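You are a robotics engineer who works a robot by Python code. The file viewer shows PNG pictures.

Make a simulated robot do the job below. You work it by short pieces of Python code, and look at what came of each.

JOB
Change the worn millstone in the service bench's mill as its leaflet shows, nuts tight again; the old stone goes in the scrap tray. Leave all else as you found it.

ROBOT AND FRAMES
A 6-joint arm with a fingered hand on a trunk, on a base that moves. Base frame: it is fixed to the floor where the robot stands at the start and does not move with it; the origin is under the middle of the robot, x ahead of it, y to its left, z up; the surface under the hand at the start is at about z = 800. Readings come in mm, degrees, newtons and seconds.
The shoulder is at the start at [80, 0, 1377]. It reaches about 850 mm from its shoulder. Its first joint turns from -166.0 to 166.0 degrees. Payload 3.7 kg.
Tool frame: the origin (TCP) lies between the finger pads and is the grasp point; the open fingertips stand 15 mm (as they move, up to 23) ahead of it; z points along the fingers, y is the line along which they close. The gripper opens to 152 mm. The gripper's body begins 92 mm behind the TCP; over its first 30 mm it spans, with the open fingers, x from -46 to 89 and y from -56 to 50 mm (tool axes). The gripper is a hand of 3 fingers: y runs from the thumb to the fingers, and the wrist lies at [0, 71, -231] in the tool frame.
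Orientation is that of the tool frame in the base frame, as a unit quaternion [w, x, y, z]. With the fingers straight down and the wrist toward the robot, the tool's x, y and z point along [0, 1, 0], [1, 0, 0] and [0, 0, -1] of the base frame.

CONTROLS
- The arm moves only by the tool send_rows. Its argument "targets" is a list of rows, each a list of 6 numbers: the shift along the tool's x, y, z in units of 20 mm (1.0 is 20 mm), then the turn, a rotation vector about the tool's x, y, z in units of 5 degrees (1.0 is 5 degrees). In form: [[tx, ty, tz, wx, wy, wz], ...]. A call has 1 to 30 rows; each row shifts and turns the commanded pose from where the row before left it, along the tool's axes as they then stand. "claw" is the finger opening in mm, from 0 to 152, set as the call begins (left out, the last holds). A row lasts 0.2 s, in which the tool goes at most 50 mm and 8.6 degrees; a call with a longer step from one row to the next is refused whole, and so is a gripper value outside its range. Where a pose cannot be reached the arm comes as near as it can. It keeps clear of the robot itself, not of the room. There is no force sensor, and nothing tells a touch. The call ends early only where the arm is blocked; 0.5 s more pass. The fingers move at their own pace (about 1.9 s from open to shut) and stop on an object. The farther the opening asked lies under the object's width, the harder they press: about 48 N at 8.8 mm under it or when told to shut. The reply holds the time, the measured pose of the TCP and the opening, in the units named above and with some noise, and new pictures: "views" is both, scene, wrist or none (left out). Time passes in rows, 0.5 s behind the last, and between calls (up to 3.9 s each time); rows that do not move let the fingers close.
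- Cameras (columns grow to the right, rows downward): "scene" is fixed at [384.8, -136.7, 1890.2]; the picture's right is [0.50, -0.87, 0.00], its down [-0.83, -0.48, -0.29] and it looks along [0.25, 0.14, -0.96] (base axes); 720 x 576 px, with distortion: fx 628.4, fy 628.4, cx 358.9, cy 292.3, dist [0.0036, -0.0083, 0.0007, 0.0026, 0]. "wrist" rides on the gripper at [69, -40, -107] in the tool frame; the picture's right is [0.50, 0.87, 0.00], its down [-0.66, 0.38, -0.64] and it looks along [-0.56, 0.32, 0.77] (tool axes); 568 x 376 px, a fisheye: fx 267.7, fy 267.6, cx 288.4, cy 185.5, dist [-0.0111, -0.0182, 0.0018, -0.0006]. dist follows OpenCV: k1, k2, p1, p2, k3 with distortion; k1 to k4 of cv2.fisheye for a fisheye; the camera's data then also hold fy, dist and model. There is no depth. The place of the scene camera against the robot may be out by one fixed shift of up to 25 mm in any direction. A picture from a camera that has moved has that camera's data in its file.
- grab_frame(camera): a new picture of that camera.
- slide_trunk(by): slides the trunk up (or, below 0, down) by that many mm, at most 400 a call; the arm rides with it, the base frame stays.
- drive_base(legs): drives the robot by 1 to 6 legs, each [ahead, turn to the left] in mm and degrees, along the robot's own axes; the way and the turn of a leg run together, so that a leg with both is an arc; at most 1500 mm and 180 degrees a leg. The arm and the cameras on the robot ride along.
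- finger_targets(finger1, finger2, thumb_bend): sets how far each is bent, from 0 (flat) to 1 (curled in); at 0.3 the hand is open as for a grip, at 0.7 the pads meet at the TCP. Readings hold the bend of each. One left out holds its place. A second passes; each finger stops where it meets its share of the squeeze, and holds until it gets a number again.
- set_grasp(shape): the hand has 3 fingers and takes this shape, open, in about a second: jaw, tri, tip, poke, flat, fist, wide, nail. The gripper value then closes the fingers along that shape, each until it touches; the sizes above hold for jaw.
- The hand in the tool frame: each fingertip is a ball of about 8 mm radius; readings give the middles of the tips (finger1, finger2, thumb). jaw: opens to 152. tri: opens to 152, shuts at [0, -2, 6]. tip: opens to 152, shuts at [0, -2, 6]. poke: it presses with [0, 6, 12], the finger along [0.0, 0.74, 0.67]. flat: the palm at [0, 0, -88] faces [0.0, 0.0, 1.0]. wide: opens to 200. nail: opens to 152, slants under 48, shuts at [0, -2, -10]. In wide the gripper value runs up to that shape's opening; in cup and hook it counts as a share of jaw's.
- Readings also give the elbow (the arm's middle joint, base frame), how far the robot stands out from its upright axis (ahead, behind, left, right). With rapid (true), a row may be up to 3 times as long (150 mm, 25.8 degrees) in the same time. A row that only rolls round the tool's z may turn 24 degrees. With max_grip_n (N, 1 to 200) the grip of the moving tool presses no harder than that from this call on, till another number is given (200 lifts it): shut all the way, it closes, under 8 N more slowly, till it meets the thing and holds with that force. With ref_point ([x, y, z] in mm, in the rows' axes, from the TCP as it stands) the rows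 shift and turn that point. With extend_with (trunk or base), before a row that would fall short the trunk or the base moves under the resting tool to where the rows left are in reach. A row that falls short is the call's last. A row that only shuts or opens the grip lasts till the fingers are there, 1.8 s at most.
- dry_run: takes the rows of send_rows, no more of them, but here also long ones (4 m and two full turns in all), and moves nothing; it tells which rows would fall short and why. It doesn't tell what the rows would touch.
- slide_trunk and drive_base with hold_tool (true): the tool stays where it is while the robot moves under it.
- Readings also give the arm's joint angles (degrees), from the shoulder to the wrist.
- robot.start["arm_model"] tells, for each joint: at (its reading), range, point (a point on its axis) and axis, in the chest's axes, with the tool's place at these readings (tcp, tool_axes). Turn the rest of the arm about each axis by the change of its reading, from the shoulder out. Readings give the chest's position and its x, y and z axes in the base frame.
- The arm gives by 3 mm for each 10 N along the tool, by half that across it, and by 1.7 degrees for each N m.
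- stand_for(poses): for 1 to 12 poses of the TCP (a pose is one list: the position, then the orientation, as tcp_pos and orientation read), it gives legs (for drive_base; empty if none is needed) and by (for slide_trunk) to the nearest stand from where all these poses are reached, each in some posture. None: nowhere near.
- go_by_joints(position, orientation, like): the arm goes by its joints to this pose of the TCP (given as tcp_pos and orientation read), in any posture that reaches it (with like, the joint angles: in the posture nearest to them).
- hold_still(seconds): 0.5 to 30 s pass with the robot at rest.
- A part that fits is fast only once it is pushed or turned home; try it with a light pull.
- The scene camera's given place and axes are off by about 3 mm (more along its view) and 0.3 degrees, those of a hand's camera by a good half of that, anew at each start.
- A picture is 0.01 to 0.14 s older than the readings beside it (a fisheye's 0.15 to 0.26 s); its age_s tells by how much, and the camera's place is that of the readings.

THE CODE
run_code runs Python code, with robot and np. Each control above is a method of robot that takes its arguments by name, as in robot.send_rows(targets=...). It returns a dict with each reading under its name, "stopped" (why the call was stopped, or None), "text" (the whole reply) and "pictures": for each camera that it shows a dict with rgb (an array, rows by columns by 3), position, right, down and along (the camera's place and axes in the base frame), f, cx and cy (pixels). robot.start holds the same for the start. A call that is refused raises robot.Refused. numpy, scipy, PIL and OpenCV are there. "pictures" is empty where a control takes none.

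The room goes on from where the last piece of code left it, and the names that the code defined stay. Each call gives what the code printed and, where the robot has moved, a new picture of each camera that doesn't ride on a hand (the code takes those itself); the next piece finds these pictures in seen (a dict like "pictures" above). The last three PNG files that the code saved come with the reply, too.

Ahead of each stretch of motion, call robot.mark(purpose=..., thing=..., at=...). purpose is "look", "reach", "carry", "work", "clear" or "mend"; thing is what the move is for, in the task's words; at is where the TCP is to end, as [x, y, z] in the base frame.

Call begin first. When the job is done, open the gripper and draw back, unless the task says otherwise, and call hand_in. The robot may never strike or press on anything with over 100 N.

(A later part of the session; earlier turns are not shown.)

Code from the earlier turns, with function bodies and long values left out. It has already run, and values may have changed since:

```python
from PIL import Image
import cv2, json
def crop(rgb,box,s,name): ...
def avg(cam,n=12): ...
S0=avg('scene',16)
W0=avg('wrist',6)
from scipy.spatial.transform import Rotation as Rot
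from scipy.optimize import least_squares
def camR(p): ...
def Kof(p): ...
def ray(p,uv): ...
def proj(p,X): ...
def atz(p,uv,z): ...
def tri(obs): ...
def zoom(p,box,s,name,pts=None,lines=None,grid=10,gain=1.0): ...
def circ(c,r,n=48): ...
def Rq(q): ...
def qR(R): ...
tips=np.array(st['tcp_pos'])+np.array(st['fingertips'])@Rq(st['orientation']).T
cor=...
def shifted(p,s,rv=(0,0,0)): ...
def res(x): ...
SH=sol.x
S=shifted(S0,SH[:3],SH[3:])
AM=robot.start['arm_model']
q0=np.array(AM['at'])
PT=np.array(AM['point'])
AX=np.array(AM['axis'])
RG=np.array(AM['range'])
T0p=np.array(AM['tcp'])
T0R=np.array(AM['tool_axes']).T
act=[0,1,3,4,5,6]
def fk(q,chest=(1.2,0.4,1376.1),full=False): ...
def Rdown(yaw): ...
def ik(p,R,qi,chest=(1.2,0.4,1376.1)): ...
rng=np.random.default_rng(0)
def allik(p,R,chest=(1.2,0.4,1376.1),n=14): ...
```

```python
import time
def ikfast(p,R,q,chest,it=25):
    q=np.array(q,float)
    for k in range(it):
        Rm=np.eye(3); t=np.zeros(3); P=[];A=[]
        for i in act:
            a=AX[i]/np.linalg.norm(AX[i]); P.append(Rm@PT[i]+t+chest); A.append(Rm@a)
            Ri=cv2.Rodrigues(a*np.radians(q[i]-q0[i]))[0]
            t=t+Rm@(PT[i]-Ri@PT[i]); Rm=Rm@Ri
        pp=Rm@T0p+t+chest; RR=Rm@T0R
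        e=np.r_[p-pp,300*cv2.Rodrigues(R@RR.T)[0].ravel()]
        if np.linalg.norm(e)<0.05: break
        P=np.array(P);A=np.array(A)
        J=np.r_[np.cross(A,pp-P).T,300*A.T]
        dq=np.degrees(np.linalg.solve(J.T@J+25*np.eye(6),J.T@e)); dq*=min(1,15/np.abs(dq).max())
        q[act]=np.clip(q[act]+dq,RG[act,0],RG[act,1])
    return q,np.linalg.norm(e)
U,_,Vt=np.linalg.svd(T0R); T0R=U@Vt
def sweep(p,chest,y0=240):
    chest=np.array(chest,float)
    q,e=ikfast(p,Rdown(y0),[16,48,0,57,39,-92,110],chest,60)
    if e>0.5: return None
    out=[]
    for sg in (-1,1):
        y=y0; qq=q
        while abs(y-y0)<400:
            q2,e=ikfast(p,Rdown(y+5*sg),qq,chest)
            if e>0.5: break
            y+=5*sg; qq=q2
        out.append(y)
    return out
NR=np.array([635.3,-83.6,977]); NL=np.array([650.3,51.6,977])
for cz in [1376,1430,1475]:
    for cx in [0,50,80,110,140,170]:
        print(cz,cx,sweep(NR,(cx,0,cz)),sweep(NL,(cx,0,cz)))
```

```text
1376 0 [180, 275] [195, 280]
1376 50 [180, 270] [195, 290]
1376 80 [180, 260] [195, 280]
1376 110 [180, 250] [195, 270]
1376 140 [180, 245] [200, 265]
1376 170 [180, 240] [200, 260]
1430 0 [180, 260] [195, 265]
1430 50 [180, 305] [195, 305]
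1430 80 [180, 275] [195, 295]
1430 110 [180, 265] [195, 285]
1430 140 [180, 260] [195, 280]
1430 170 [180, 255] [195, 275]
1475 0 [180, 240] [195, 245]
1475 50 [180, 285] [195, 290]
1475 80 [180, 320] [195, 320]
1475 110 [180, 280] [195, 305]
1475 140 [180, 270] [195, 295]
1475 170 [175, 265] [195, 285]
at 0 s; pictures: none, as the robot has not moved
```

```python
def sweep2(p,sh):
    chest=np.array([sh[0]-80,sh[1],sh[2]],float)
    az=np.degrees(np.arctan2(p[1]-sh[1],p[0]-sh[0]))
    y0=round(az+215)
    q,e=ikfast(p,Rdown(y0),[-az+8,45,0,60,25,-80,140],chest,60)
    if e>0.5: return None
    out=[]
    for sg in (-1,1):
        y=y0; qq=q
        while abs(y-y0)<400:
            q2,e=ikfast(p,Rdown(y+5*sg),qq,chest)
            if e>0.5: break
            y+=5*sg; qq=q2
        out.append(y)
    return out
for sz in [1376,1410,1440]:
  for sx,sy in [(150,-200),(180,-200),(180,-260),(210,-200),(210,-260),(150,-280)]:
    sh=(sx,sy,sz)
    print(sh,[sweep2(np.array(p,float),sh) for p in [NR,NL,(705,-390,835),(566,-277,830),(720,-215,830),(643,-16,1150)]])
```

```text
(150, -200, 1376) [[203, 288], [217, 312], None, [180, 295], [188, 218], [215, 260]]
(180, -200, 1376) [[204, 279], [218, 323], [170, 215], [179, 284], [188, 243], [217, 242]]
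(180, -260, 1376) [[211, 291], [224, 314], [176, 236], [187, 292], [190, 250], [223, 263]]
(210, -200, 1376) [[205, 275], [220, 305], [169, 234], [178, 273], [188, 268], None]
(210, -260, 1376) [[213, 288], [225, 340], [175, 260], [187, 282], [195, 275], [224, 249]]
(150, -280, 1376) [[212, 307], [224, 284], [174, 214], [190, 300], [192, 222], [223, 283]]
(150, -200, 1410) [[203, 298], [217, 302], None, [175, 520], None, [215, 270]]
(180, -200, 1410) [[204, 289], [218, 328], None, [179, 304], [183, 223], [217, 257]]
(180, -260, 1410) [[211, 301], [224, 304], [171, 216], [187, 307], [190, 230], [223, 273]]
(210, -200, 1410) [[205, 285], [220, 320], [164, 219], [178, 288], [188, 253], [218, 243]]
(210, -260, 1410) [[213, 293], [225, 330], [175, 240], [187, 297], [190, 255], [224, 264]]
(150, -280, 1410) [[212, 332], [224, 274], None, [190, 535], None, [223, 293]]
(150, -200, 1440) [[203, 318], [217, 292], None, [175, 300], None, [215, 275]]
(180, -200, 1440) [[204, 299], [218, 318], None, [174, 519], None, [217, 267]]
(180, -260, 1440) [[211, 316], [224, 294], None, [187, 532], None, [218, 283]]
(210, -200, 1440) [[205, 290], [220, 345], [164, 199], [173, 318], [183, 233], [218, 258]]
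(210, -260, 1440) [[213, 303], [225, 315], [170, 220], [187, 322], [190, 235], [224, 274]]
(150, -280, 1440) [[212, 317], [224, 264], None, [190, 320], None, [218, 298]]
at 0 s; pictures: none, as the robot has not moved
```

```python
def plane_view(p,o,ex,ey,w,h,s):
    u,v=np.meshgrid(np.arange(int(w*s))/s,np.arange(int(h*s))/s)
    X=np.array(o)+u[...,None]*np.array(ex)+v[...,None]*np.array(ey)
    uv=proj(p,X.reshape(-1,3)).reshape(u.shape+(2,)).astype(np.float32)
    return cv2.remap(p['rgb'],uv[...,0],uv[...,1],cv2.INTER_CUBIC)
a=np.radians(-6.3); EX=np.array([np.cos(a),np.sin(a),0]); EY=np.array([-np.sin(a),np.cos(a),0]); EZ=np.array([0,0,1.])
C3=np.array([642.8,-16,0])
o=C3-72*EX+90*EY+940*EZ
A=plane_view(S,o,-EY,-EZ,180,140,4); B=plane_view(W0,o,-EY,-EZ,180,140,4)
im=np.hstack([A,B]); im=np.clip((im.astype(float)-50)*2.2,0,255).astype(np.uint8)
Image.fromarray(im).save('a.png')
top=plane_view(S,(950,300,802),(0,-1,0),(-1,0,0),950,600,1.5)
top=np.ascontiguousarray(top)
for y in range(300,-650,-100): cv2.putText(top,str(y),(int((300-y)*1.5),12),0,0.45,(0,255,255),1); cv2.line(top,(int((300-y)*1.5),0),(int((300-y)*1.5),900),(0,255,255),1)
for x in range(900,350,-100): cv2.putText(top,str(x),(0,int((950-x)*1.5)),0,0.45,(0,255,255),1); cv2.line(top,(0,int((950-x)*1.5)),(1425,int((950-x)*1.5)),(0,255,255),1)
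Image.fromarray(top).save('b.png')
zoom(S,(510,300,650,440),7,'c.png')
```

```text
at 0 s; pictures: a.png, b.png, c.png
```

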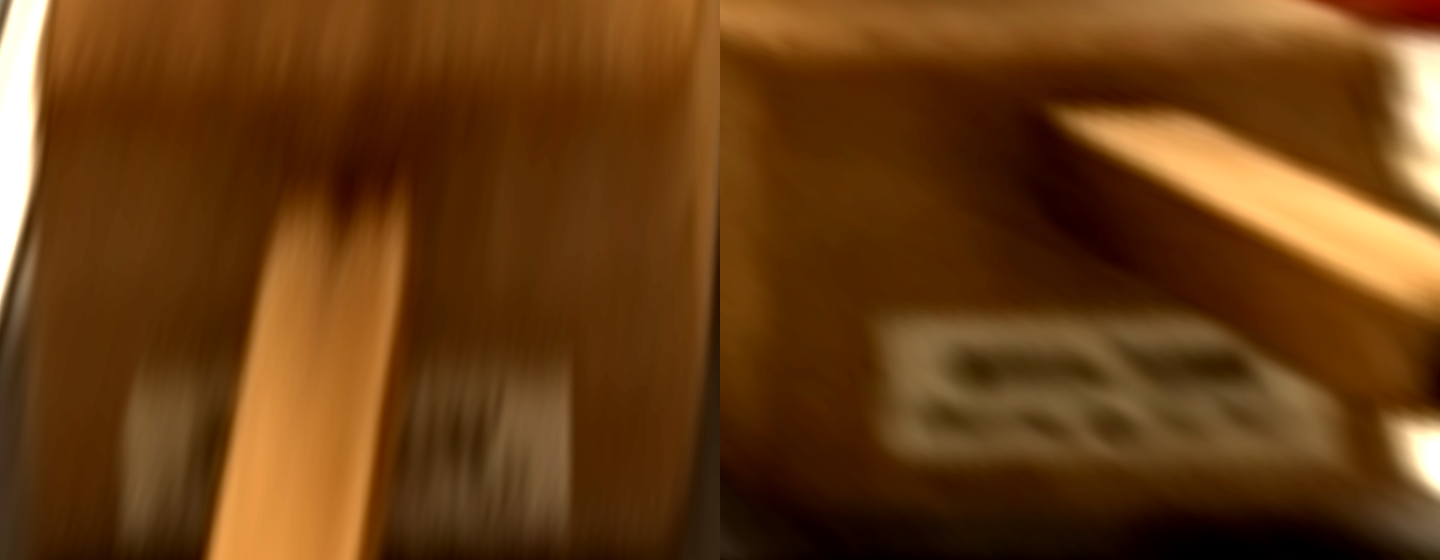

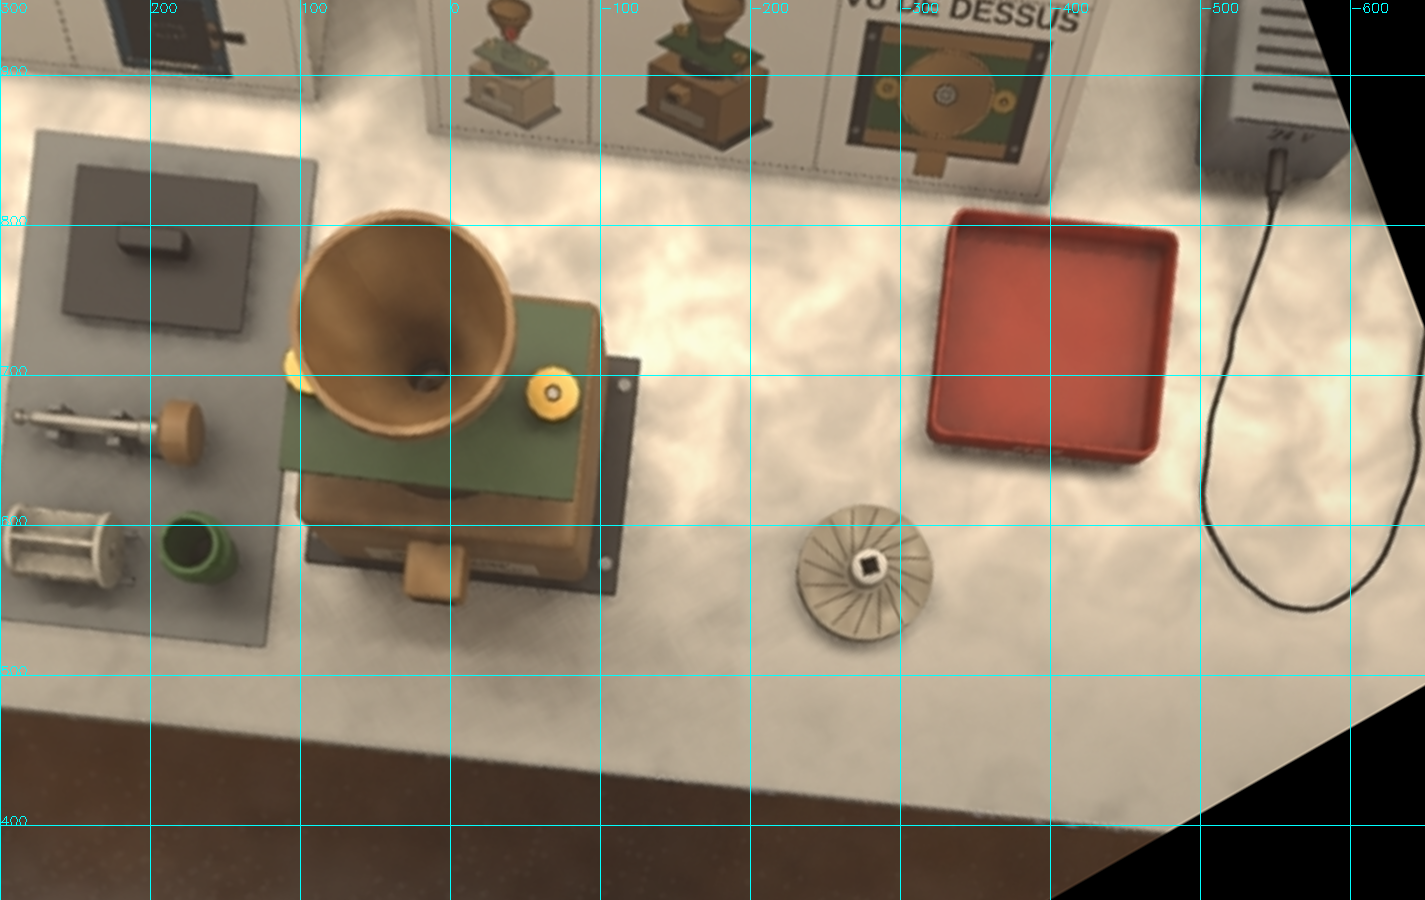

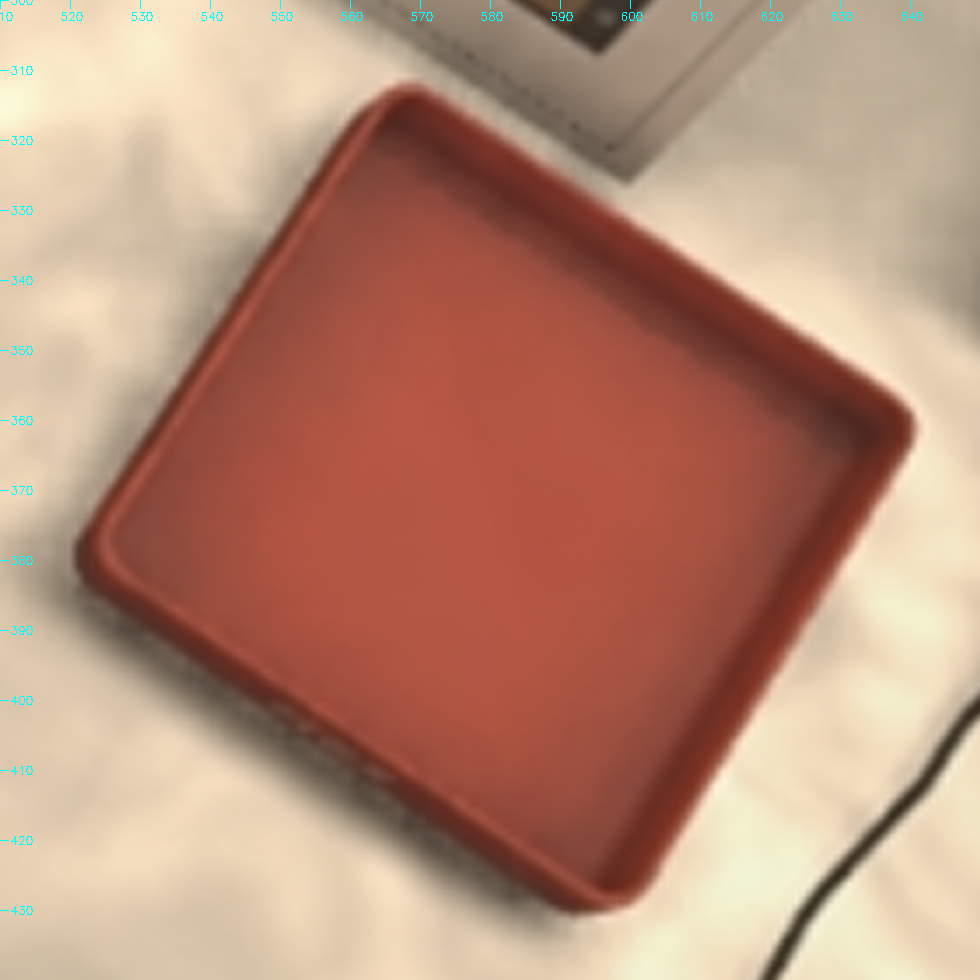

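```python
for sz in [1300,1440,1476]:
    sh=(174,-85,sz)
    print(sh,[sweep2(np.array(p,float),sh) for p in [NR,NL,(705,-390,835),(566,-277,830),(735,-215,905),(643,-16,1140),(643,-16,960),(480,-150,822),(495,-415,825)]])
fr=[robot.grab_frame(camera='wrist')['pictures']['wrist'] for i in range(5)]
for f in fr: print(f['position'],np.array(f['along'])*100)
```

```text
(174, -85, 1300) [[195, 245], [206, 271], [160, 190], [164, 249], [177, 257], None, [203, 258], [178, 248], [144, 239]]
(174, -85, 1440) [[190, 280], [206, 316], None, [159, 269], [172, 207], [203, 248], [198, 303], [173, 298], [139, 224]]
(174, -85, 1476) [[190, 295], [206, 326], None, [159, 244], None, [203, 258], [198, 338], [173, 523], [139, 199]]
[ 422.7  453.6 1143. ] [ 32.   -55.8  -76.57]
[ 422.7  453.6 1143. ] [ 32.   -55.8  -76.57]
[ 422.7  453.6 1143. ] [ 32.   -55.8  -76.57]
[ 422.7  453.6 1143. ] [ 32.   -55.8  -76.57]
[ 422.7  453.6 1143. ] [ 32.   -55.8  -76.57]
at 0 s; pictures: none, as the robot has not moved
```

```python
LOG=[]
def yaw_of(R): return np.degrees(np.arctan2(R[1,1],R[0,1]))%360
def show(r):
    global last
    last=r; LOG.append({k:v for k,v in r.items() if k!='pictures'})
    R=Rq(r['orientation'])
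    print('t',r['time'],'pos',r['tcp_pos'],'yaw %.1f'%yaw_of(R),'zaxis',np.round(np.degrees(R[:2,2]),2),'w',r['width'],'stop',r['stopped'],'| j',r['joint angles'],'chestz',r['chest position'][2])
    print('   tips',r['fingertips'],r['bend'])
robot.mark(purpose='reach',thing='hopper',at=[643,-16,1070])
r=robot.slide_trunk(by=95); show(r)
r=robot.drive_base(legs=[[118,-37]]); show(r); print(r['text'])
W1=avg('wrist',6)
zoom(W1,(0,0,568,376),2.4,'a.png',grid=20,lines=[circ((642.8,-16,1082),55.5)])
```

```text
t 1.7 pos [460.5, 384.5, 1131.9] yaw 360.0 zaxis [-0.24 -0.24] w 151.9 stop None | j [-40.4, 78.1, 0.0, 3.2, 26.6, -111.8, 43.6] chestz 1472.2
   tips [[72.2, 42.2, 5.6], [-73.0, 41.7, 6.1], [-0.4, -84.3, 6.1]] [0.3, 0.3, 0.3]
t 4.3 pos [711.8, -12.6, 1131.7] yaw 322.6 zaxis [-0.15  0.05] w 151.9 stop None | j [-40.4, 78.1, 0.0, 3.2, 26.6, -111.8, 43.6] chestz 1473.9
   tips [[72.2, 42.2, 5.6], [-73.0, 41.7, 6.1], [-0.4, -84.3, 6.1]] [0.3, 0.3, 0.3]
time: 4.3
tcp_pos: [711.8, -12.6, 1131.7]
orientation: [-0.001, 0.897, 0.443, -0.001]
width: 151.9
shape: jaw
bend: [0.3, 0.3, 0.3]
fingertips: [[72.2, 42.2, 5.6], [-73.0, 41.7, 6.1], [-0.4, -84.3, 6.1]]
joint angles: [-40.4, 78.1, 0.0, 3.2, 26.6, -111.8, 43.6]
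elbow: [513.0, -67.4, 1437.5]
trunk travel left (down, up): [-833.0, 7.0]
robot x, y, heading: [110.8, -37.9, -37.3]
stands out: [596.0, 268.0, 480.0, 304.0]
chest position: [111.1, -37.6, 1473.9]
chest axes: [[0.7945, -0.6073, -0.0009], [0.6073, 0.7945, 0.0003], [0.0006, -0.0008, 1.0]]
at 4 s; pictures: scene, a.png
```

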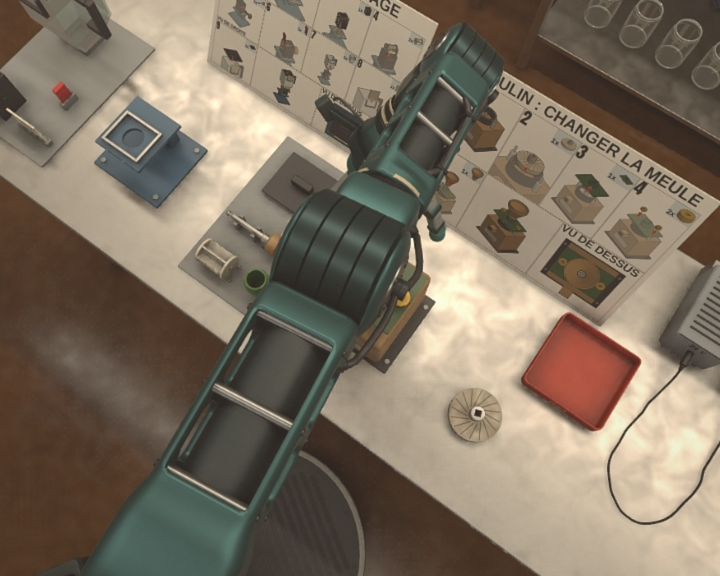

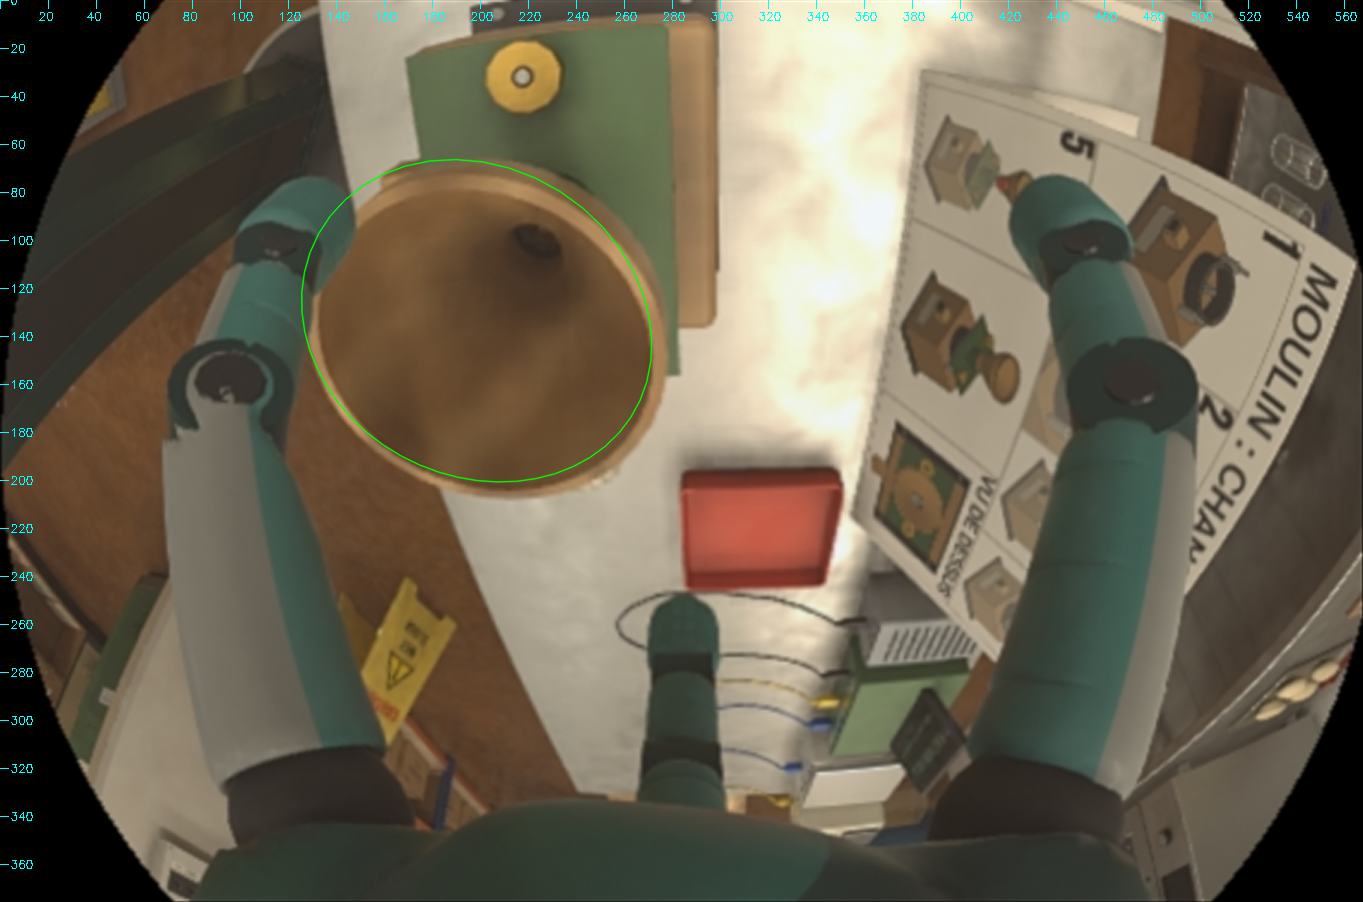

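```python
zoom(W1,(120,0,310,215),6,'a.png',grid=10)
zoom(W1,(270,10,420,260),5,'b.png',grid=10)
```

```text
at 4 s; pictures: a.png, b.png
```

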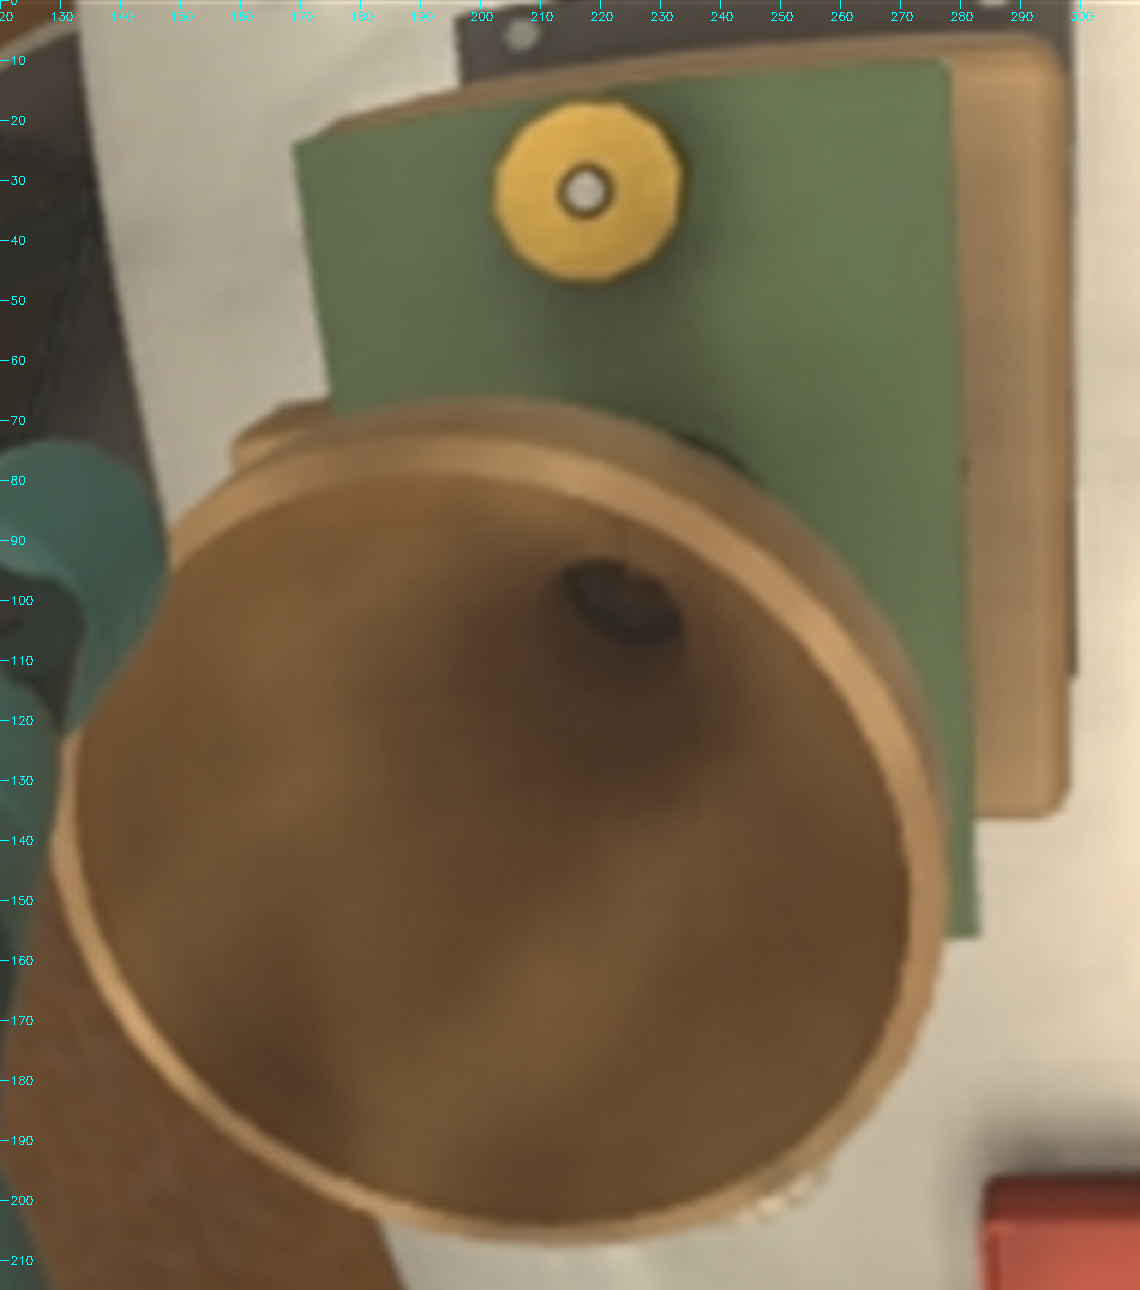

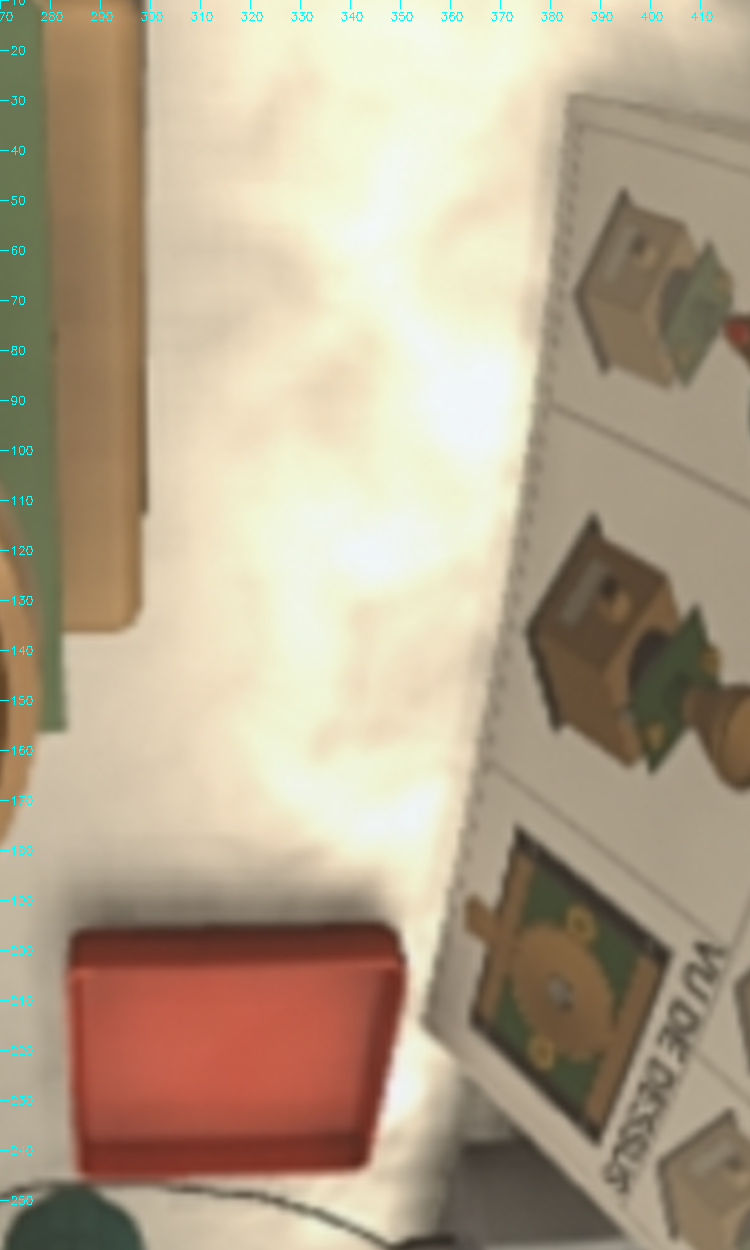

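```python
VIEWS={'S':S0,'W0':W0,'W1':W1}
OBS={f'c{i}':{'S':a,'W0':b} for i,(a,b) in enumerate(cor[:-1])}
OBS['plNL']={'S':(298.3,272.3),'W1':(168.7,24.2)}
OBS['plFR']={'S':(427.5,277.5),'W1':(283.3,156.3)}
OBS['lfL']={'S':(406.3,198.3),'W1':(383.7,28.7)}
OBS['lfR']={'S':(599.7,326),'W1':(354.3,214.5)}
OBS['baseNL']={'S':(288.7,304.7),'W1':(195.5,2.7)}
OBS['boltNL']={'W1':(206.8,5.7)}
OBS['baseFR']={'S':(435,301.7),'W1':(299.3,112.7)}
CIRC={'rim':dict(init=[645,-20,1082,56],obs={'S':[(323.6,250),(405.6,249),(364.6,210.7),(364.6,288.3)],'W1':[(195,72),(170,75),(128.3,140),(215,207.5),(277.7,150),(240,87.3),(265,113),(150,183.5)]})}
def camfix(name,x,dv=None):
    p=VIEWS[name] if isinstance(name,str) else name
    if p['model']!='fisheye': return shifted(p,x[:3],x[3:6])
    R=camR(p); s=R.T@x[6:9]; rv=R.T@x[9:12]
    if dv is not None: s=s+dv[:3]; rv=rv+dv[3:]
    return shifted(p,s,rv)
def circ_res(p,uvs,c):
    P=np.atleast_2d(atz(p,uvs,c[2])); d=P[:,:2]-c[:2]; n=np.linalg.norm(d,axis=1)
    Q=np.c_[c[:2]+d/n[:,None]*c[3],np.full(len(P),c[2])]
    T=np.c_[-d[:,1]/n,d[:,0]/n,0*n]
    q=proj(p,Q); t=proj(p,Q+0.1*T)-q; t/=np.linalg.norm(t,axis=1)[:,None]
    e=np.array(uvs)-q
    return e[:,0]*t[:,1]-e[:,1]*t[:,0]
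CAL=np.r_[SH,np.zeros(6)]
def bundle(verbose=True):
    global CAL,PTS,DV,CAMS,CF
    wn=[k for k in VIEWS if VIEWS[k]['model']=='fisheye']
    names=[k for k in OBS if len(OBS[k])>1]; cn=list(CIRC)
    X0=[tri([(camfix(v,CAL),uv) for v,uv in OBS[k].items()])[0] for k in names]
    x0=np.r_[CAL,np.zeros(6*len(wn)),np.ravel(X0),np.ravel([CIRC[k]['init'] for k in cn])]
    def unpack(x):
        dv={k:x[12+6*i:18+6*i] for i,k in enumerate(wn)}; o=12+6*len(wn)
        P={k:x[o+3*i:o+3*i+3] for i,k in enumerate(names)}; o+=3*len(names)
        Cc={k:x[o+4*i:o+4*i+4] for i,k in enumerate(cn)}
        cams={k:camfix(k,x,dv.get(k)) for k in VIEWS}
        return dv,P,Cc,cams
    def f(x):
        dv,P,Cc,cams=unpack(x); r=[x[:3]/20,x[3:6]/0.25,x[6:9]/1.5,x[9:12]/0.15]
        for k in wn: r+= [dv[k][:3]/0.6,dv[k][3:]/0.1]
        for v in VIEWS:
            ks=[k for k in names if v in OBS[k]]
            if ks: r.append(((proj(cams[v],np.array([P[k] for k in ks]))-np.array([OBS[k][v] for k in ks]))/0.4).ravel())
        for k in cn:
            for v,uvs in CIRC[k]['obs'].items(): r.append(circ_res(cams[v],uvs,Cc[k])/0.4)
        r.append((proj(cams['S'],tips[1])-[119.5,235.5])/1.5)
        return np.concatenate(r)
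    s=least_squares(f,x0,loss='soft_l1',f_scale=2,max_nfev=30)
    CAL=s.x[:12]; DV,PTS,CF,CAMS=unpack(s.x)
    if verbose:
        print('cost',s.cost,'CAL',CAL)
        for k in wn: print(k,DV[k])
        for k in names: print(k,PTS[k],{v:np.round(proj(CAMS[v],PTS[k])-uv,1).tolist() for v,uv in OBS[k].items()})
        for k in cn: print(k,CF[k],{v:np.round(circ_res(CAMS[v],u,CF[k]),1).tolist() for v,u in CIRC[k]['obs'].items()})
bundle()
```

```text
cost 12.551215706744276 CAL [ -3.66 -21.15   2.14  -0.41   0.07  -0.01   0.12   0.2    0.19   0.03   0.07  -0.03]
W0 [ 0.09  0.08  0.07  0.02 -0.02  0.02]
W1 [-0.11 -0.06 -0.08  0.01  0.01  0.01]
c0 [540.69 308.06 802.39] {'S': [0.1, -0.3], 'W0': [-0.2, -0.1]}
c1 [520.46 120.55 803.01] {'S': [-0.1, 0.1], 'W0': [0.1, 0.1]}
c2 [616.34 407.84 803.54] {'S': [-0.0, 0.2], 'W0': [0.2, 0.0]}
c3 [632.48 564.44 806.24] {'S': [0.1, 0.2], 'W0': [0.2, -0.0]}
c4 [631.86 419.13 811.62] {'S': [-0.0, -0.2], 'W0': [-0.2, -0.0]}
c5 [645.41 550.21 812.85] {'S': [-0.0, -0.1], 'W0': [-0.1, 0.0]}
c6 [579.16 153.65 862.4 ] {'S': [0.0, -0.1], 'W0': [-0.1, -0.0]}
c7 [740.28 251.3  814.25] {'S': [0.0, 0.3], 'W0': [0.3, 0.1]}
c8 [727.85 133.95 814.25] {'S': [-0.0, 0.0], 'W0': [0.0, 0.0]}
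c9 [839.39 241.04 815.01] {'S': [-0.0, -0.0], 'W0': [-0.0, -0.0]}
c10 [825.76 122.94 815.15] {'S': [-0.0, -0.2], 'W0': [-0.3, -0.1]}
c11 [ 556.21 -116.2   801.89] {'S': [-0.0, 0.1], 'W0': [0.1, 0.0]}
plNL [599.59  68.49 970.11] {'S': [0.1, 0.0], 'W1': [-0.0, -0.1]}
plFR [ 691.59 -109.05  971.96] {'S': [0.6, -0.3], 'W1': [-0.5, -0.2]}
lfL [868.74   9.94 797.42] {'S': [-0.0, 0.0], 'W1': [0.0, 0.0]}
lfR [ 819.65 -407.19  802.21] {'S': [-0.1, 0.1], 'W1': [0.2, 0.1]}
baseNL [577.77  92.39 805.46] {'S': [-0.1, -0.0], 'W1': [0.0, 0.1]}
baseFR [ 713.99 -132.51  802.65] {'S': [0.0, -0.0], 'W1': [-0.0, -0.0]}
rim [ 645.85  -20.53 1085.77   56.18] {'S': [0.4, -0.1, -0.1, -0.1], 'W1': [-0.2, -0.3, 0.5, 0.4, -0.4, 0.1, 0.6, -0.9]}
at 4 s; pictures: none, as the robot has not moved
```

```python
CMD={'p':np.array(last['tcp_pos'],float),'R':Rq(last['orientation'])}
def sync(r=None):
    r=r or last; CMD['p']=np.array(r['tcp_pos'],float); CMD['R']=Rq(r['orientation'])
def unwrap_to(y,ref): return ref+((y-ref+180)%360-180)
def path_poses(wps,vmax=40,wmax=8.0,blend=25,vend=None,acc=14):
    # wps: list of (x,y,z,yaw); rounded corners, eased speed. returns list of (pos,yaw)
    y0=unwrap_to(yaw_of(CMD['R']),250)
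    P=[np.r_[CMD['p'],y0]]+[np.array(w,float) for w in wps]
    sc=np.array([1,1,1,vmax/wmax]); Q=[p*sc for p in P]
    def L(d): return max(np.linalg.norm(d[:3]),abs(d[3]))
    pts=[Q[0]]
    for i in range(1,len(Q)-1):
        b=blend[i-1] if isinstance(blend,(list,tuple)) else blend
        a=Q[i-1]-Q[i]; c=Q[i+1]-Q[i]
        A=Q[i]+a*min(0.5,b/max(L(a),1e-6)); Cc=Q[i]+c*min(0.5,b/max(L(c),1e-6))
        for t in np.linspace(0,1,12): pts.append((1-t)**2*A+2*t*(1-t)*Q[i]+t*t*Cc)
    pts.append(Q[-1]); pts=np.array(pts)
    s=np.r_[0,np.cumsum([L(d) for d in np.diff(pts,axis=0)])]; T=s[-1]
    if T<1e-6: return [(P[-1][:3],P[-1][3])]
    vend=vend or acc
    n=1
    while True:
        v=np.array([min(vmax,acc*(i+1),vend+acc*(n-1-i)) for i in range(n)],float)
        if v.sum()>=T: break
        n+=1
    ss=np.cumsum(v)*T/v.sum()
    out=np.array([np.interp(ss,s,pts[:,k]) for k in range(4)]).T/sc
    return [(o[:3],o[3]) for o in out]
def rows_for(poses):
    p=CMD['p'].copy(); R=CMD['R'].copy(); rows=[]
    for q,y in poses:
        R2=Rdown(y) if np.isscalar(y) else y
        rows.append(list(R.T@(q-p)/20)+list(np.degrees(Rot.from_matrix(R.T@R2).as_rotvec())/5)); p=np.array(q,float); R=R2
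    return [[float(v) for v in r] for r in rows],p,R
def run(poses,dry=False,quiet=False,**kw):
    rows,p,R=rows_for(poses)
    if dry:
        print(len(rows),robot.dry_run(targets=rows[:30])['text']); return
    for i in range(0,len(rows),30):
        r=robot.send_rows(targets=rows[i:i+30],**kw)
        if r['stopped']: break
    CMD['p']=p; CMD['R']=R
    if not quiet or r['stopped']:
        show(r); print('   rows',len(rows),'err',np.array(r['tcp_pos'])-p,'rot',np.degrees(Rot.from_matrix(Rq(r['orientation'])@R.T).as_rotvec()))
    else:
        globals()['last']=r; LOG.append({k:v for k,v in r.items() if k!='pictures'})
    if r['stopped']: print(r['text']); raise RuntimeError('stopped')
    return r
def go(wps,dry=False,vmax=40,wmax=8.0,blend=25,vend=None,acc=14,**kw):
    return run(path_poses(wps,vmax,wmax,blend,vend,acc),dry=dry,**kw)
def grip(w,n=None,**kw):
    if n: kw['max_grip_n']=n
    return run([(CMD['p'].copy(),CMD['R'].copy())],claw=w,**kw)
go([(645.8,-20.4,1122,240)],dry=True)
```

```text
13 would fall short: row 2, 3, 4, 5, 6, 7, 8, 9, 10, 11, 12 (row 2: joint 3 at its end (1 is at the shoulder); short by 4.0 mm and 4.0 degrees; another posture of the arm reaches the last pose; with extend_with the robot looks for a place from which the rows are in reach)
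fingertips at the last pose, as now bent (base frame): [[687.0, -92.0, 1116.0], [560.0, -19.0, 1116.0], [686.0, 54.0, 1116.0]]
at 4 s; pictures: scene
```

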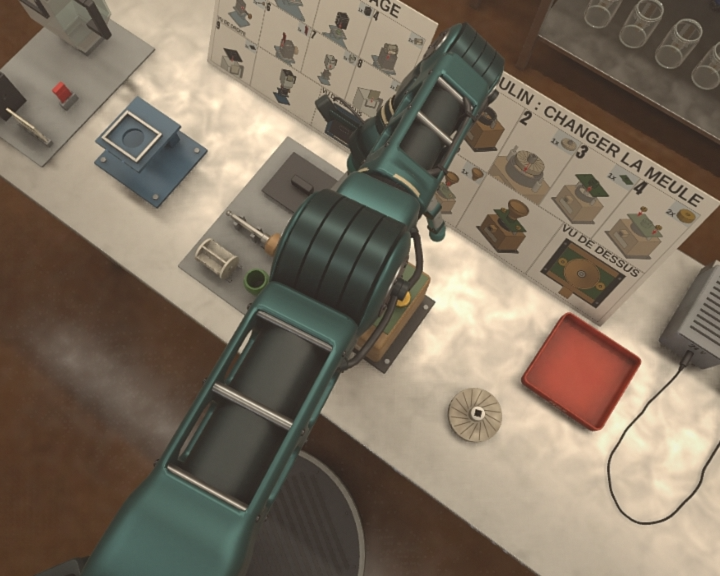

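```python
def chest_now():
    ax=np.array(last['chest axes']); c=np.array(last['chest position']); sh=c+80*ax[0]
    return np.array([sh[0]-80,sh[1],c[2]]),np.degrees(np.arctan2(ax[0][1],ax[0][0]))
def check(poses,dz=0,verbose=True):
    ch,h=chest_now(); ch=ch+[0,0,dz]; q=np.array(last['joint angles'],float); q[0]-=h; out=[]
    for p,y in poses:
        q,e=ikfast(np.array(p),Rdown(y) if np.isscalar(y) else y,q,ch,60); out.append((q.copy(),e))
        if verbose: print(np.round(p),y if not np.isscalar(y) else round(y),np.round(q[act]),round(e,1))
    return out
wp=[(712,-14,1126,295),(668,-19,1122,258),(645.8,-20.4,1120,238)]
_=check(path_poses(wp))
go(wp,dry=True)
```

```text
[ 712.  -13. 1131.] 320 [  -3.   80.    2.   27. -108.   44.] 29.3
[ 712.  -13. 1130.] 315 [  -2.   93.    5.  161. -115. -159.] 802.6
[ 712.  -13. 1128.] 307 [   3.   84.    5.  136. -115. -172.] 733.6
[ 712.  -14. 1127.] 299 [   2.   83.    5.  106. -115. -172.] 682.9
[ 708.  -14. 1126.] 292 [  -5.   83.    5.   46. -109. -172.] 600.9
[ 699.  -15. 1125.] 284 [  -5.   81.    2.   39.  -88. -172.] 567.8
[ 690.  -17. 1124.] 276 [  -4.   77.   11.   40.  -89. -172.] 532.5
[ 681.  -18. 1123.] 269 [  -3.   72.   23.   40.  -90. -172.] 522.6
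[ 672.  -19. 1122.] 261 [  -3.   54.   63.   40. -103. -172.] 397.5
[ 663.  -19. 1122.] 254 [  -2.   47.   75.   39. -104. -172.] 348.5
[ 655.  -20. 1121.] 246 [  -2.   42.   84.   37. -103. -172.] 306.8
[ 649.  -20. 1120.] 241 [  -2.   39.   90.   34. -103. -172.] 279.8
[ 646.  -20. 1120.] 238 [  -2.   38.   92.   33. -103. -172.] 266.8
13 would fall short: row 2, 3, 4, 5, 6, 7, 8, 9, 10, 11, 12 (row 2: joint 3 at its end (1 is at the shoulder); short by 2.0 mm and 5.0 degrees; another posture of the arm reaches the last pose; with extend_with the robot looks for a place from which the rows are in reach)
fingertips at the last pose, as now bent (base frame): [[684.0, -93.0, 1115.0], [560.0, -16.0, 1115.0], [689.0, 52.0, 1114.0]]
at 4 s; pictures: scene
```

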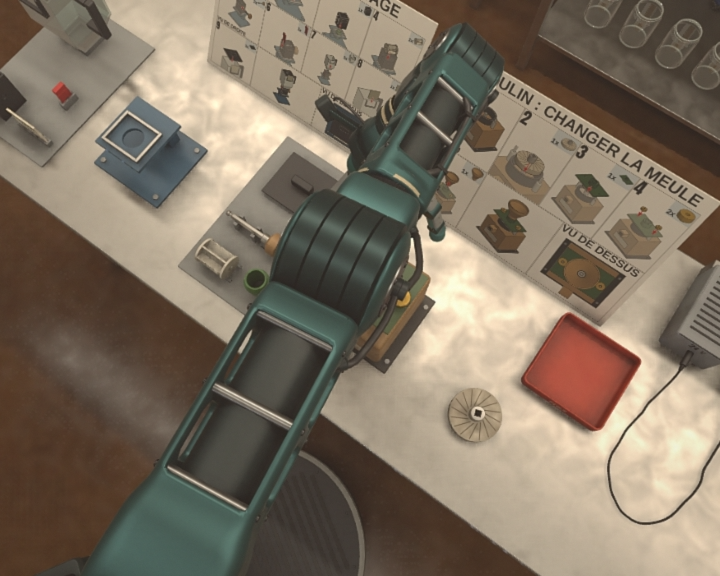

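```python
ch,h=chest_now(); qa=np.array(last['joint angles'],float); qa[0]-=h
print(fk(qa,ch)[0], last['tcp_pos'])
tgt=np.array([645.8,-20.4,1130.])
qb,e=ikfast(tgt,Rdown(235),[0,40,0,90,30,-100,140],ch,60); print(qb,e)
tp=np.array(last['fingertips'])
for t in np.linspace(0,1,11):
    p,R=fk(qa+(qb-qa)*t,ch); T=p+tp@R.T
    print(round(t,1),np.round(p),round(np.degrees(np.arccos(-R[2,2])),1),np.round(T[:,2]),np.round(np.linalg.norm(T[:,:2]-tgt[:2],axis=1)))
```

```text
[ 711.42  -12.43 1133.29] [711.8, -12.6, 1131.7]
[  -1.08   33.1     0.    100.01   32.42 -104.32  142.49] 0.02125134845176817
0.0 [ 711.  -12. 1133.] 0.2 [1127. 1127. 1127.] [148.  93.  59.]
0.1 [ 727.  -23. 1126.] 4.2 [1121. 1125. 1114.] [163. 101.  61.]
0.2 [ 736.  -31. 1120.] 7.6 [1117. 1122. 1104.] [174. 103.  70.]
0.3 [ 740.  -38. 1117.] 10.0 [1116. 1120. 1096.] [179. 100.  79.]
0.4 [ 739.  -43. 1115.] 11.4 [1116. 1118. 1092.] [179.  91.  88.]
0.5 [ 733.  -45. 1114.] 11.9 [1117. 1117. 1091.] [174.  79.  93.]
0.6 [ 722.  -45. 1114.] 11.4 [1118. 1115. 1092.] [163.  65.  96.]
0.7 [ 708.  -42. 1116.] 9.9 [1120. 1115. 1096.] [147.  54.  96.]
0.8 [ 690.  -37. 1119.] 7.4 [1121. 1115. 1103.] [127.  51.  94.]
0.9 [ 669.  -30. 1124.] 4.1 [1123. 1118. 1112.] [105.  62.  90.]
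1.0 [ 646.  -20. 1130.] 0.0 [1124. 1124. 1124.] [84. 84. 84.]
at 4 s; pictures: none, as the robot has not moved
```

```python
tgt=np.array([645.8,-20.4,1140.]); 
like=qb.copy(); like[0]+=h
r=robot.go_by_joints(position=tgt.tolist(),orientation=qR(Rdown(235)),like=[float(v) for v in like]); show(r)
CMD['p']=tgt.copy(); CMD['R']=Rdown(235)
W2=avg('wrist',6); VIEWS['W2']=W2
MC=np.array([645.8,-20.4,0])
zoom(camfix(W2,CAL),(130,0,440,260),4.5,'a.png',grid=10,lines=[circ((645.8,-20.4,1085.8),56.2)],pts=[PTS['plNL'],PTS['plFR'],PTS['baseFR'],PTS['c11']])
```

```text
t 7.7 pos [645.6, -21.1, 1139.1] yaw 234.6 zaxis [-0.14 -0.07] w 151.9 stop None | j [-38.3, 34.5, 0.0, 100.6, 32.6, -106.0, 143.7] chestz 1471.7
   tips [[72.2, 42.2, 5.6], [-73.0, 41.7, 6.1], [-0.4, -84.3, 6.1]] [0.3, 0.3, 0.3]
at 8 s; pictures: scene, a.png
```

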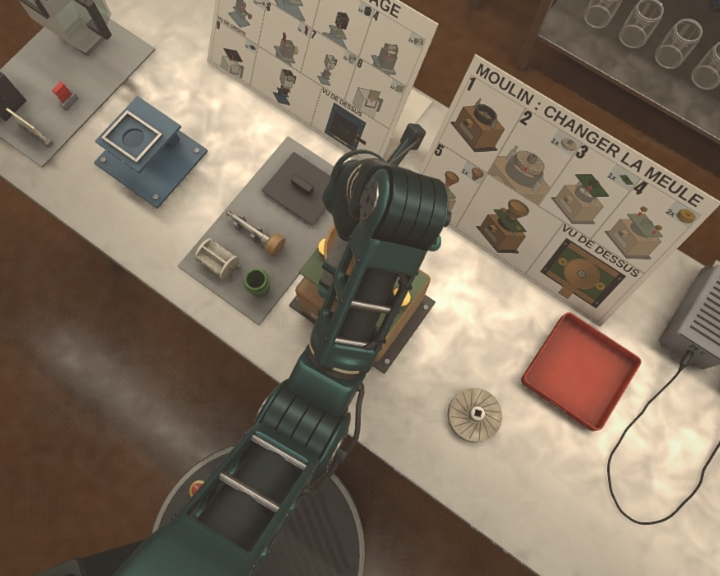

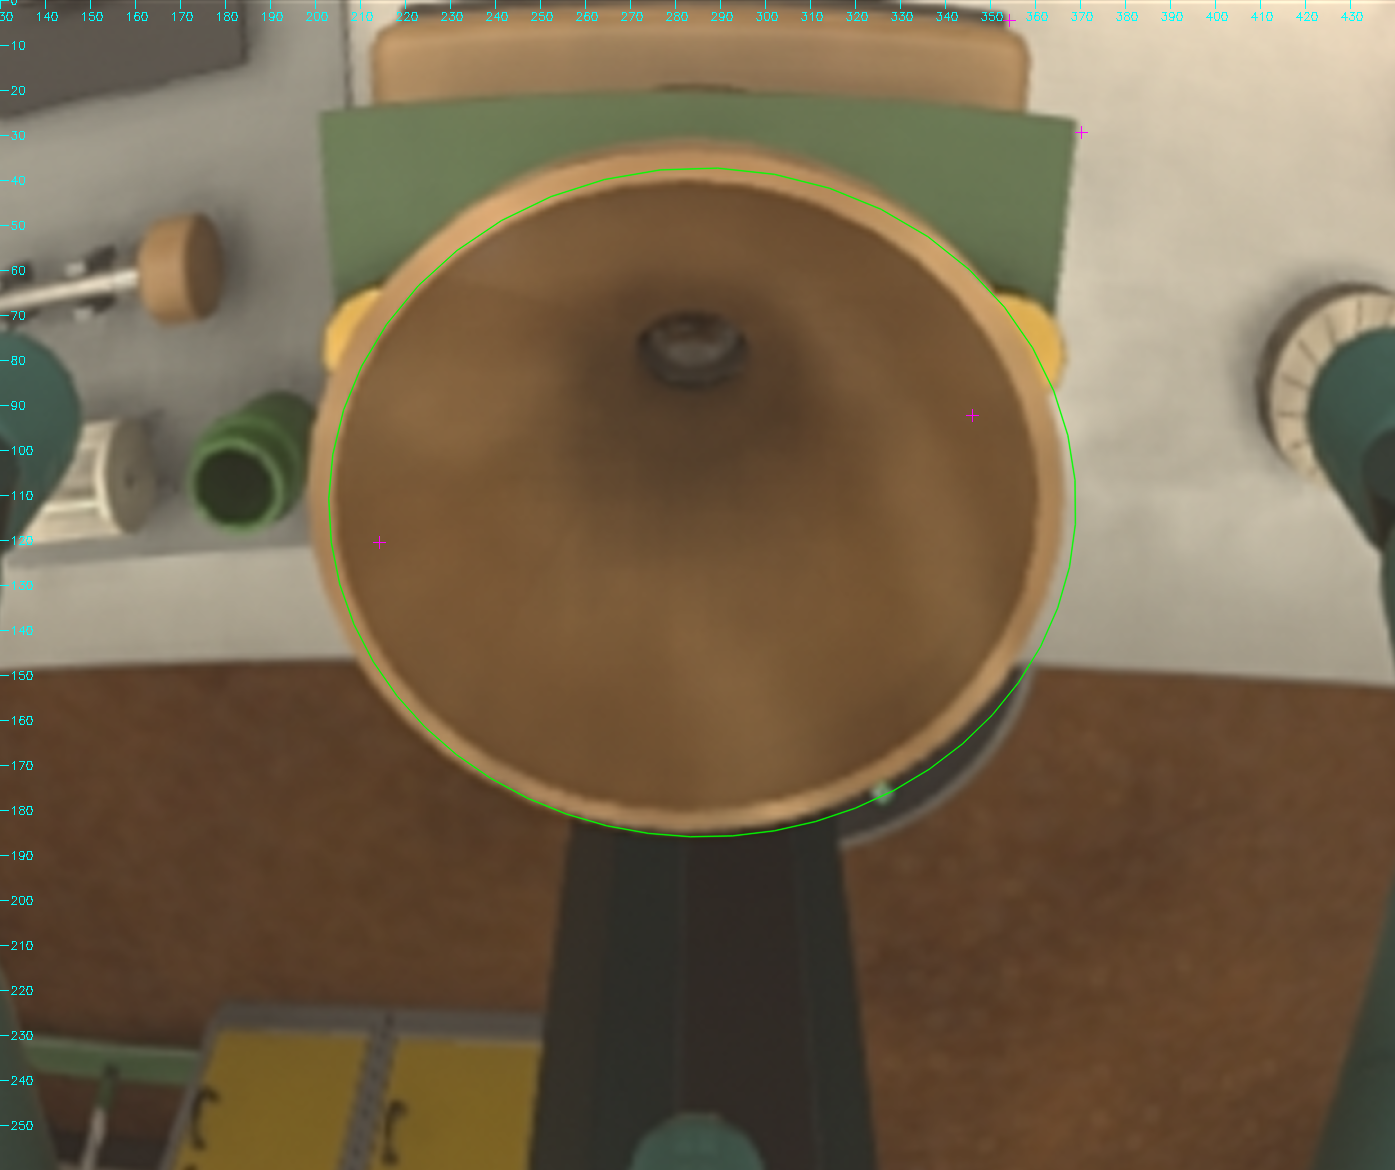

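```python
OBS['plFR']['W2']=(369.2,26.5); OBS['plFL']={'W1':(278.5,9.5),'W2':(201,25)}
OBS['c6']['W2']=(182,108); OBS['c8']['W2']=(185,14.3)
OBS['baseFR']['W2']=(353.3,2)
CIRC['rim']['obs']['W2']=[(198.5,110),(366,110),(283,184.6),(283,33.3),(210,148),(355,148),(230,51),(257,182)]
CIRC['rim']['obs']['W2']=CIRC['rim']['obs']['W2'][:-1]
bundle()
```

```text
cost 20.693377812043295 CAL [ -2.33 -18.34   6.62  -0.62   0.1   -0.07   2.    -0.42   0.03  -0.03   0.08  -0.04]
W0 [ 0.01 -0.01 -0.05  0.01  0.01  0.  ]
W1 [ 0.05  0.22  0.4  -0.   -0.03  0.05]
W2 [-0.18 -0.23 -0.39  0.01  0.03 -0.01]
c0 [542.39 308.48 800.97] {'S': [0.1, -0.2], 'W0': [-0.2, -0.1]}
c1 [522.01 120.39 801.9 ] {'S': [-0.1, 0.1], 'W0': [0.1, 0.1]}
c2 [618.45 408.56 801.74] {'S': [-0.0, 0.2], 'W0': [0.2, 0.0]}
c3 [634.91 565.92 803.77] {'S': [0.0, 0.2], 'W0': [0.1, -0.0]}
c4 [634.04 419.91 809.83] {'S': [-0.0, -0.2], 'W0': [-0.2, -0.0]}
c5 [647.85 551.59 810.53] {'S': [-0.1, -0.2], 'W0': [-0.1, 0.0]}
c6 [580.97 153.94 861.65] {'S': [-0.1, -0.1], 'W0': [0.0, -0.0], 'W2': [0.2, 0.1]}
c7 [742.78 251.43 812.82] {'S': [0.0, 0.3], 'W0': [0.3, 0.1]}
c8 [730.32 133.23 812.57] {'S': [0.2, 0.2], 'W0': [-0.1, -0.0], 'W2': [-0.4, -0.1]}
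c9 [842.31 241.07 813.54] {'S': [-0.0, -0.0], 'W0': [-0.0, -0.0]}
c10 [828.58 122.56 813.89] {'S': [-0.0, -0.2], 'W0': [-0.3, -0.1]}
c11 [ 557.84 -117.35  800.93] {'S': [-0.0, 0.0], 'W0': [0.0, 0.0]}
plNL [601.59  68.65 969.61] {'S': [0.1, 0.0], 'W1': [-0.1, -0.1]}
plFR [ 694.15 -109.95  971.02] {'S': [0.8, -0.2], 'W1': [-0.2, -0.1], 'W2': [-0.2, 0.1]}
lfL [872.73   9.47 793.62] {'S': [-0.1, 0.1], 'W1': [0.1, 0.0]}
lfR [ 823.11 -410.46  800.06] {'S': [-0.1, 0.1], 'W1': [0.2, 0.1]}
baseNL [579.61  92.28 803.84] {'S': [-0.1, -0.0], 'W1': [0.1, 0.1]}
baseFR [ 717.   -133.89  799.84] {'S': [0.1, -0.1], 'W1': [0.2, -0.1], 'W2': [0.0, 0.4]}
plFL [712.36  57.72 971.18] {'W1': [-0.2, 0.0], 'W2': [-0.0, -0.2]}
rim [ 648.05  -20.21 1086.12   56.29] {'S': [0.3, -0.2, -0.1, -0.2], 'W1': [-0.2, -0.2, 0.8, 0.5, -0.3, 0.1, 0.6, -0.7], 'W2': [-0.0, 0.3, -0.0, -0.7, -0.4, -0.2, 0.5]}
at 8 s; pictures: none, as the robot has not moved
```

```python
MC=np.array([648.0,-20.4,0])
robot.mark(purpose='reach',thing='hopper',at=[648,-20.4,1093])
go([(648,-20.4,1093,235)],vmax=25,claw=136)
grip(95,n=14)
W3=avg('wrist',3); zoom(W3,(0,0,568,376),2.4,'a.png',grid=20)
```

```text
t 8.8 pos [647.2, -21.0, 1092.9] yaw 234.6 zaxis [-0.18 -0.18] w 135.1 stop None | j [-38.4, 30.4, 0.0, 96.3, 31.6, -99.0, 139.2] chestz 1471.7
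   tips [[58.7, 33.3, 7.9], [-58.2, 34.3, 8.2], [0.0, -72.0, 7.1]] [0.38, 0.38, 0.34]
   rows 3 err [-0.8 -0.6 -0.1] rot [-0.18  0.18 -0.38]
t 10.0 pos [646.8, -19.9, 1092.2] yaw 235.0 zaxis [-0.22  0.07] w 107.7 stop None | j [-38.3, 30.4, 0.0, 96.3, 31.7, -98.9, 139.0] chestz 1471.7
   tips [[52.2, 30.0, 7.2], [-53.2, 30.0, 7.5], [0.3, -63.1, 7.2]] [0.42, 0.42, 0.42]
   rows 1 err [-1.2  0.5 -0.8] rot [ 0.07  0.22 -0.02]
at 10 s; pictures: scene, a.png
```

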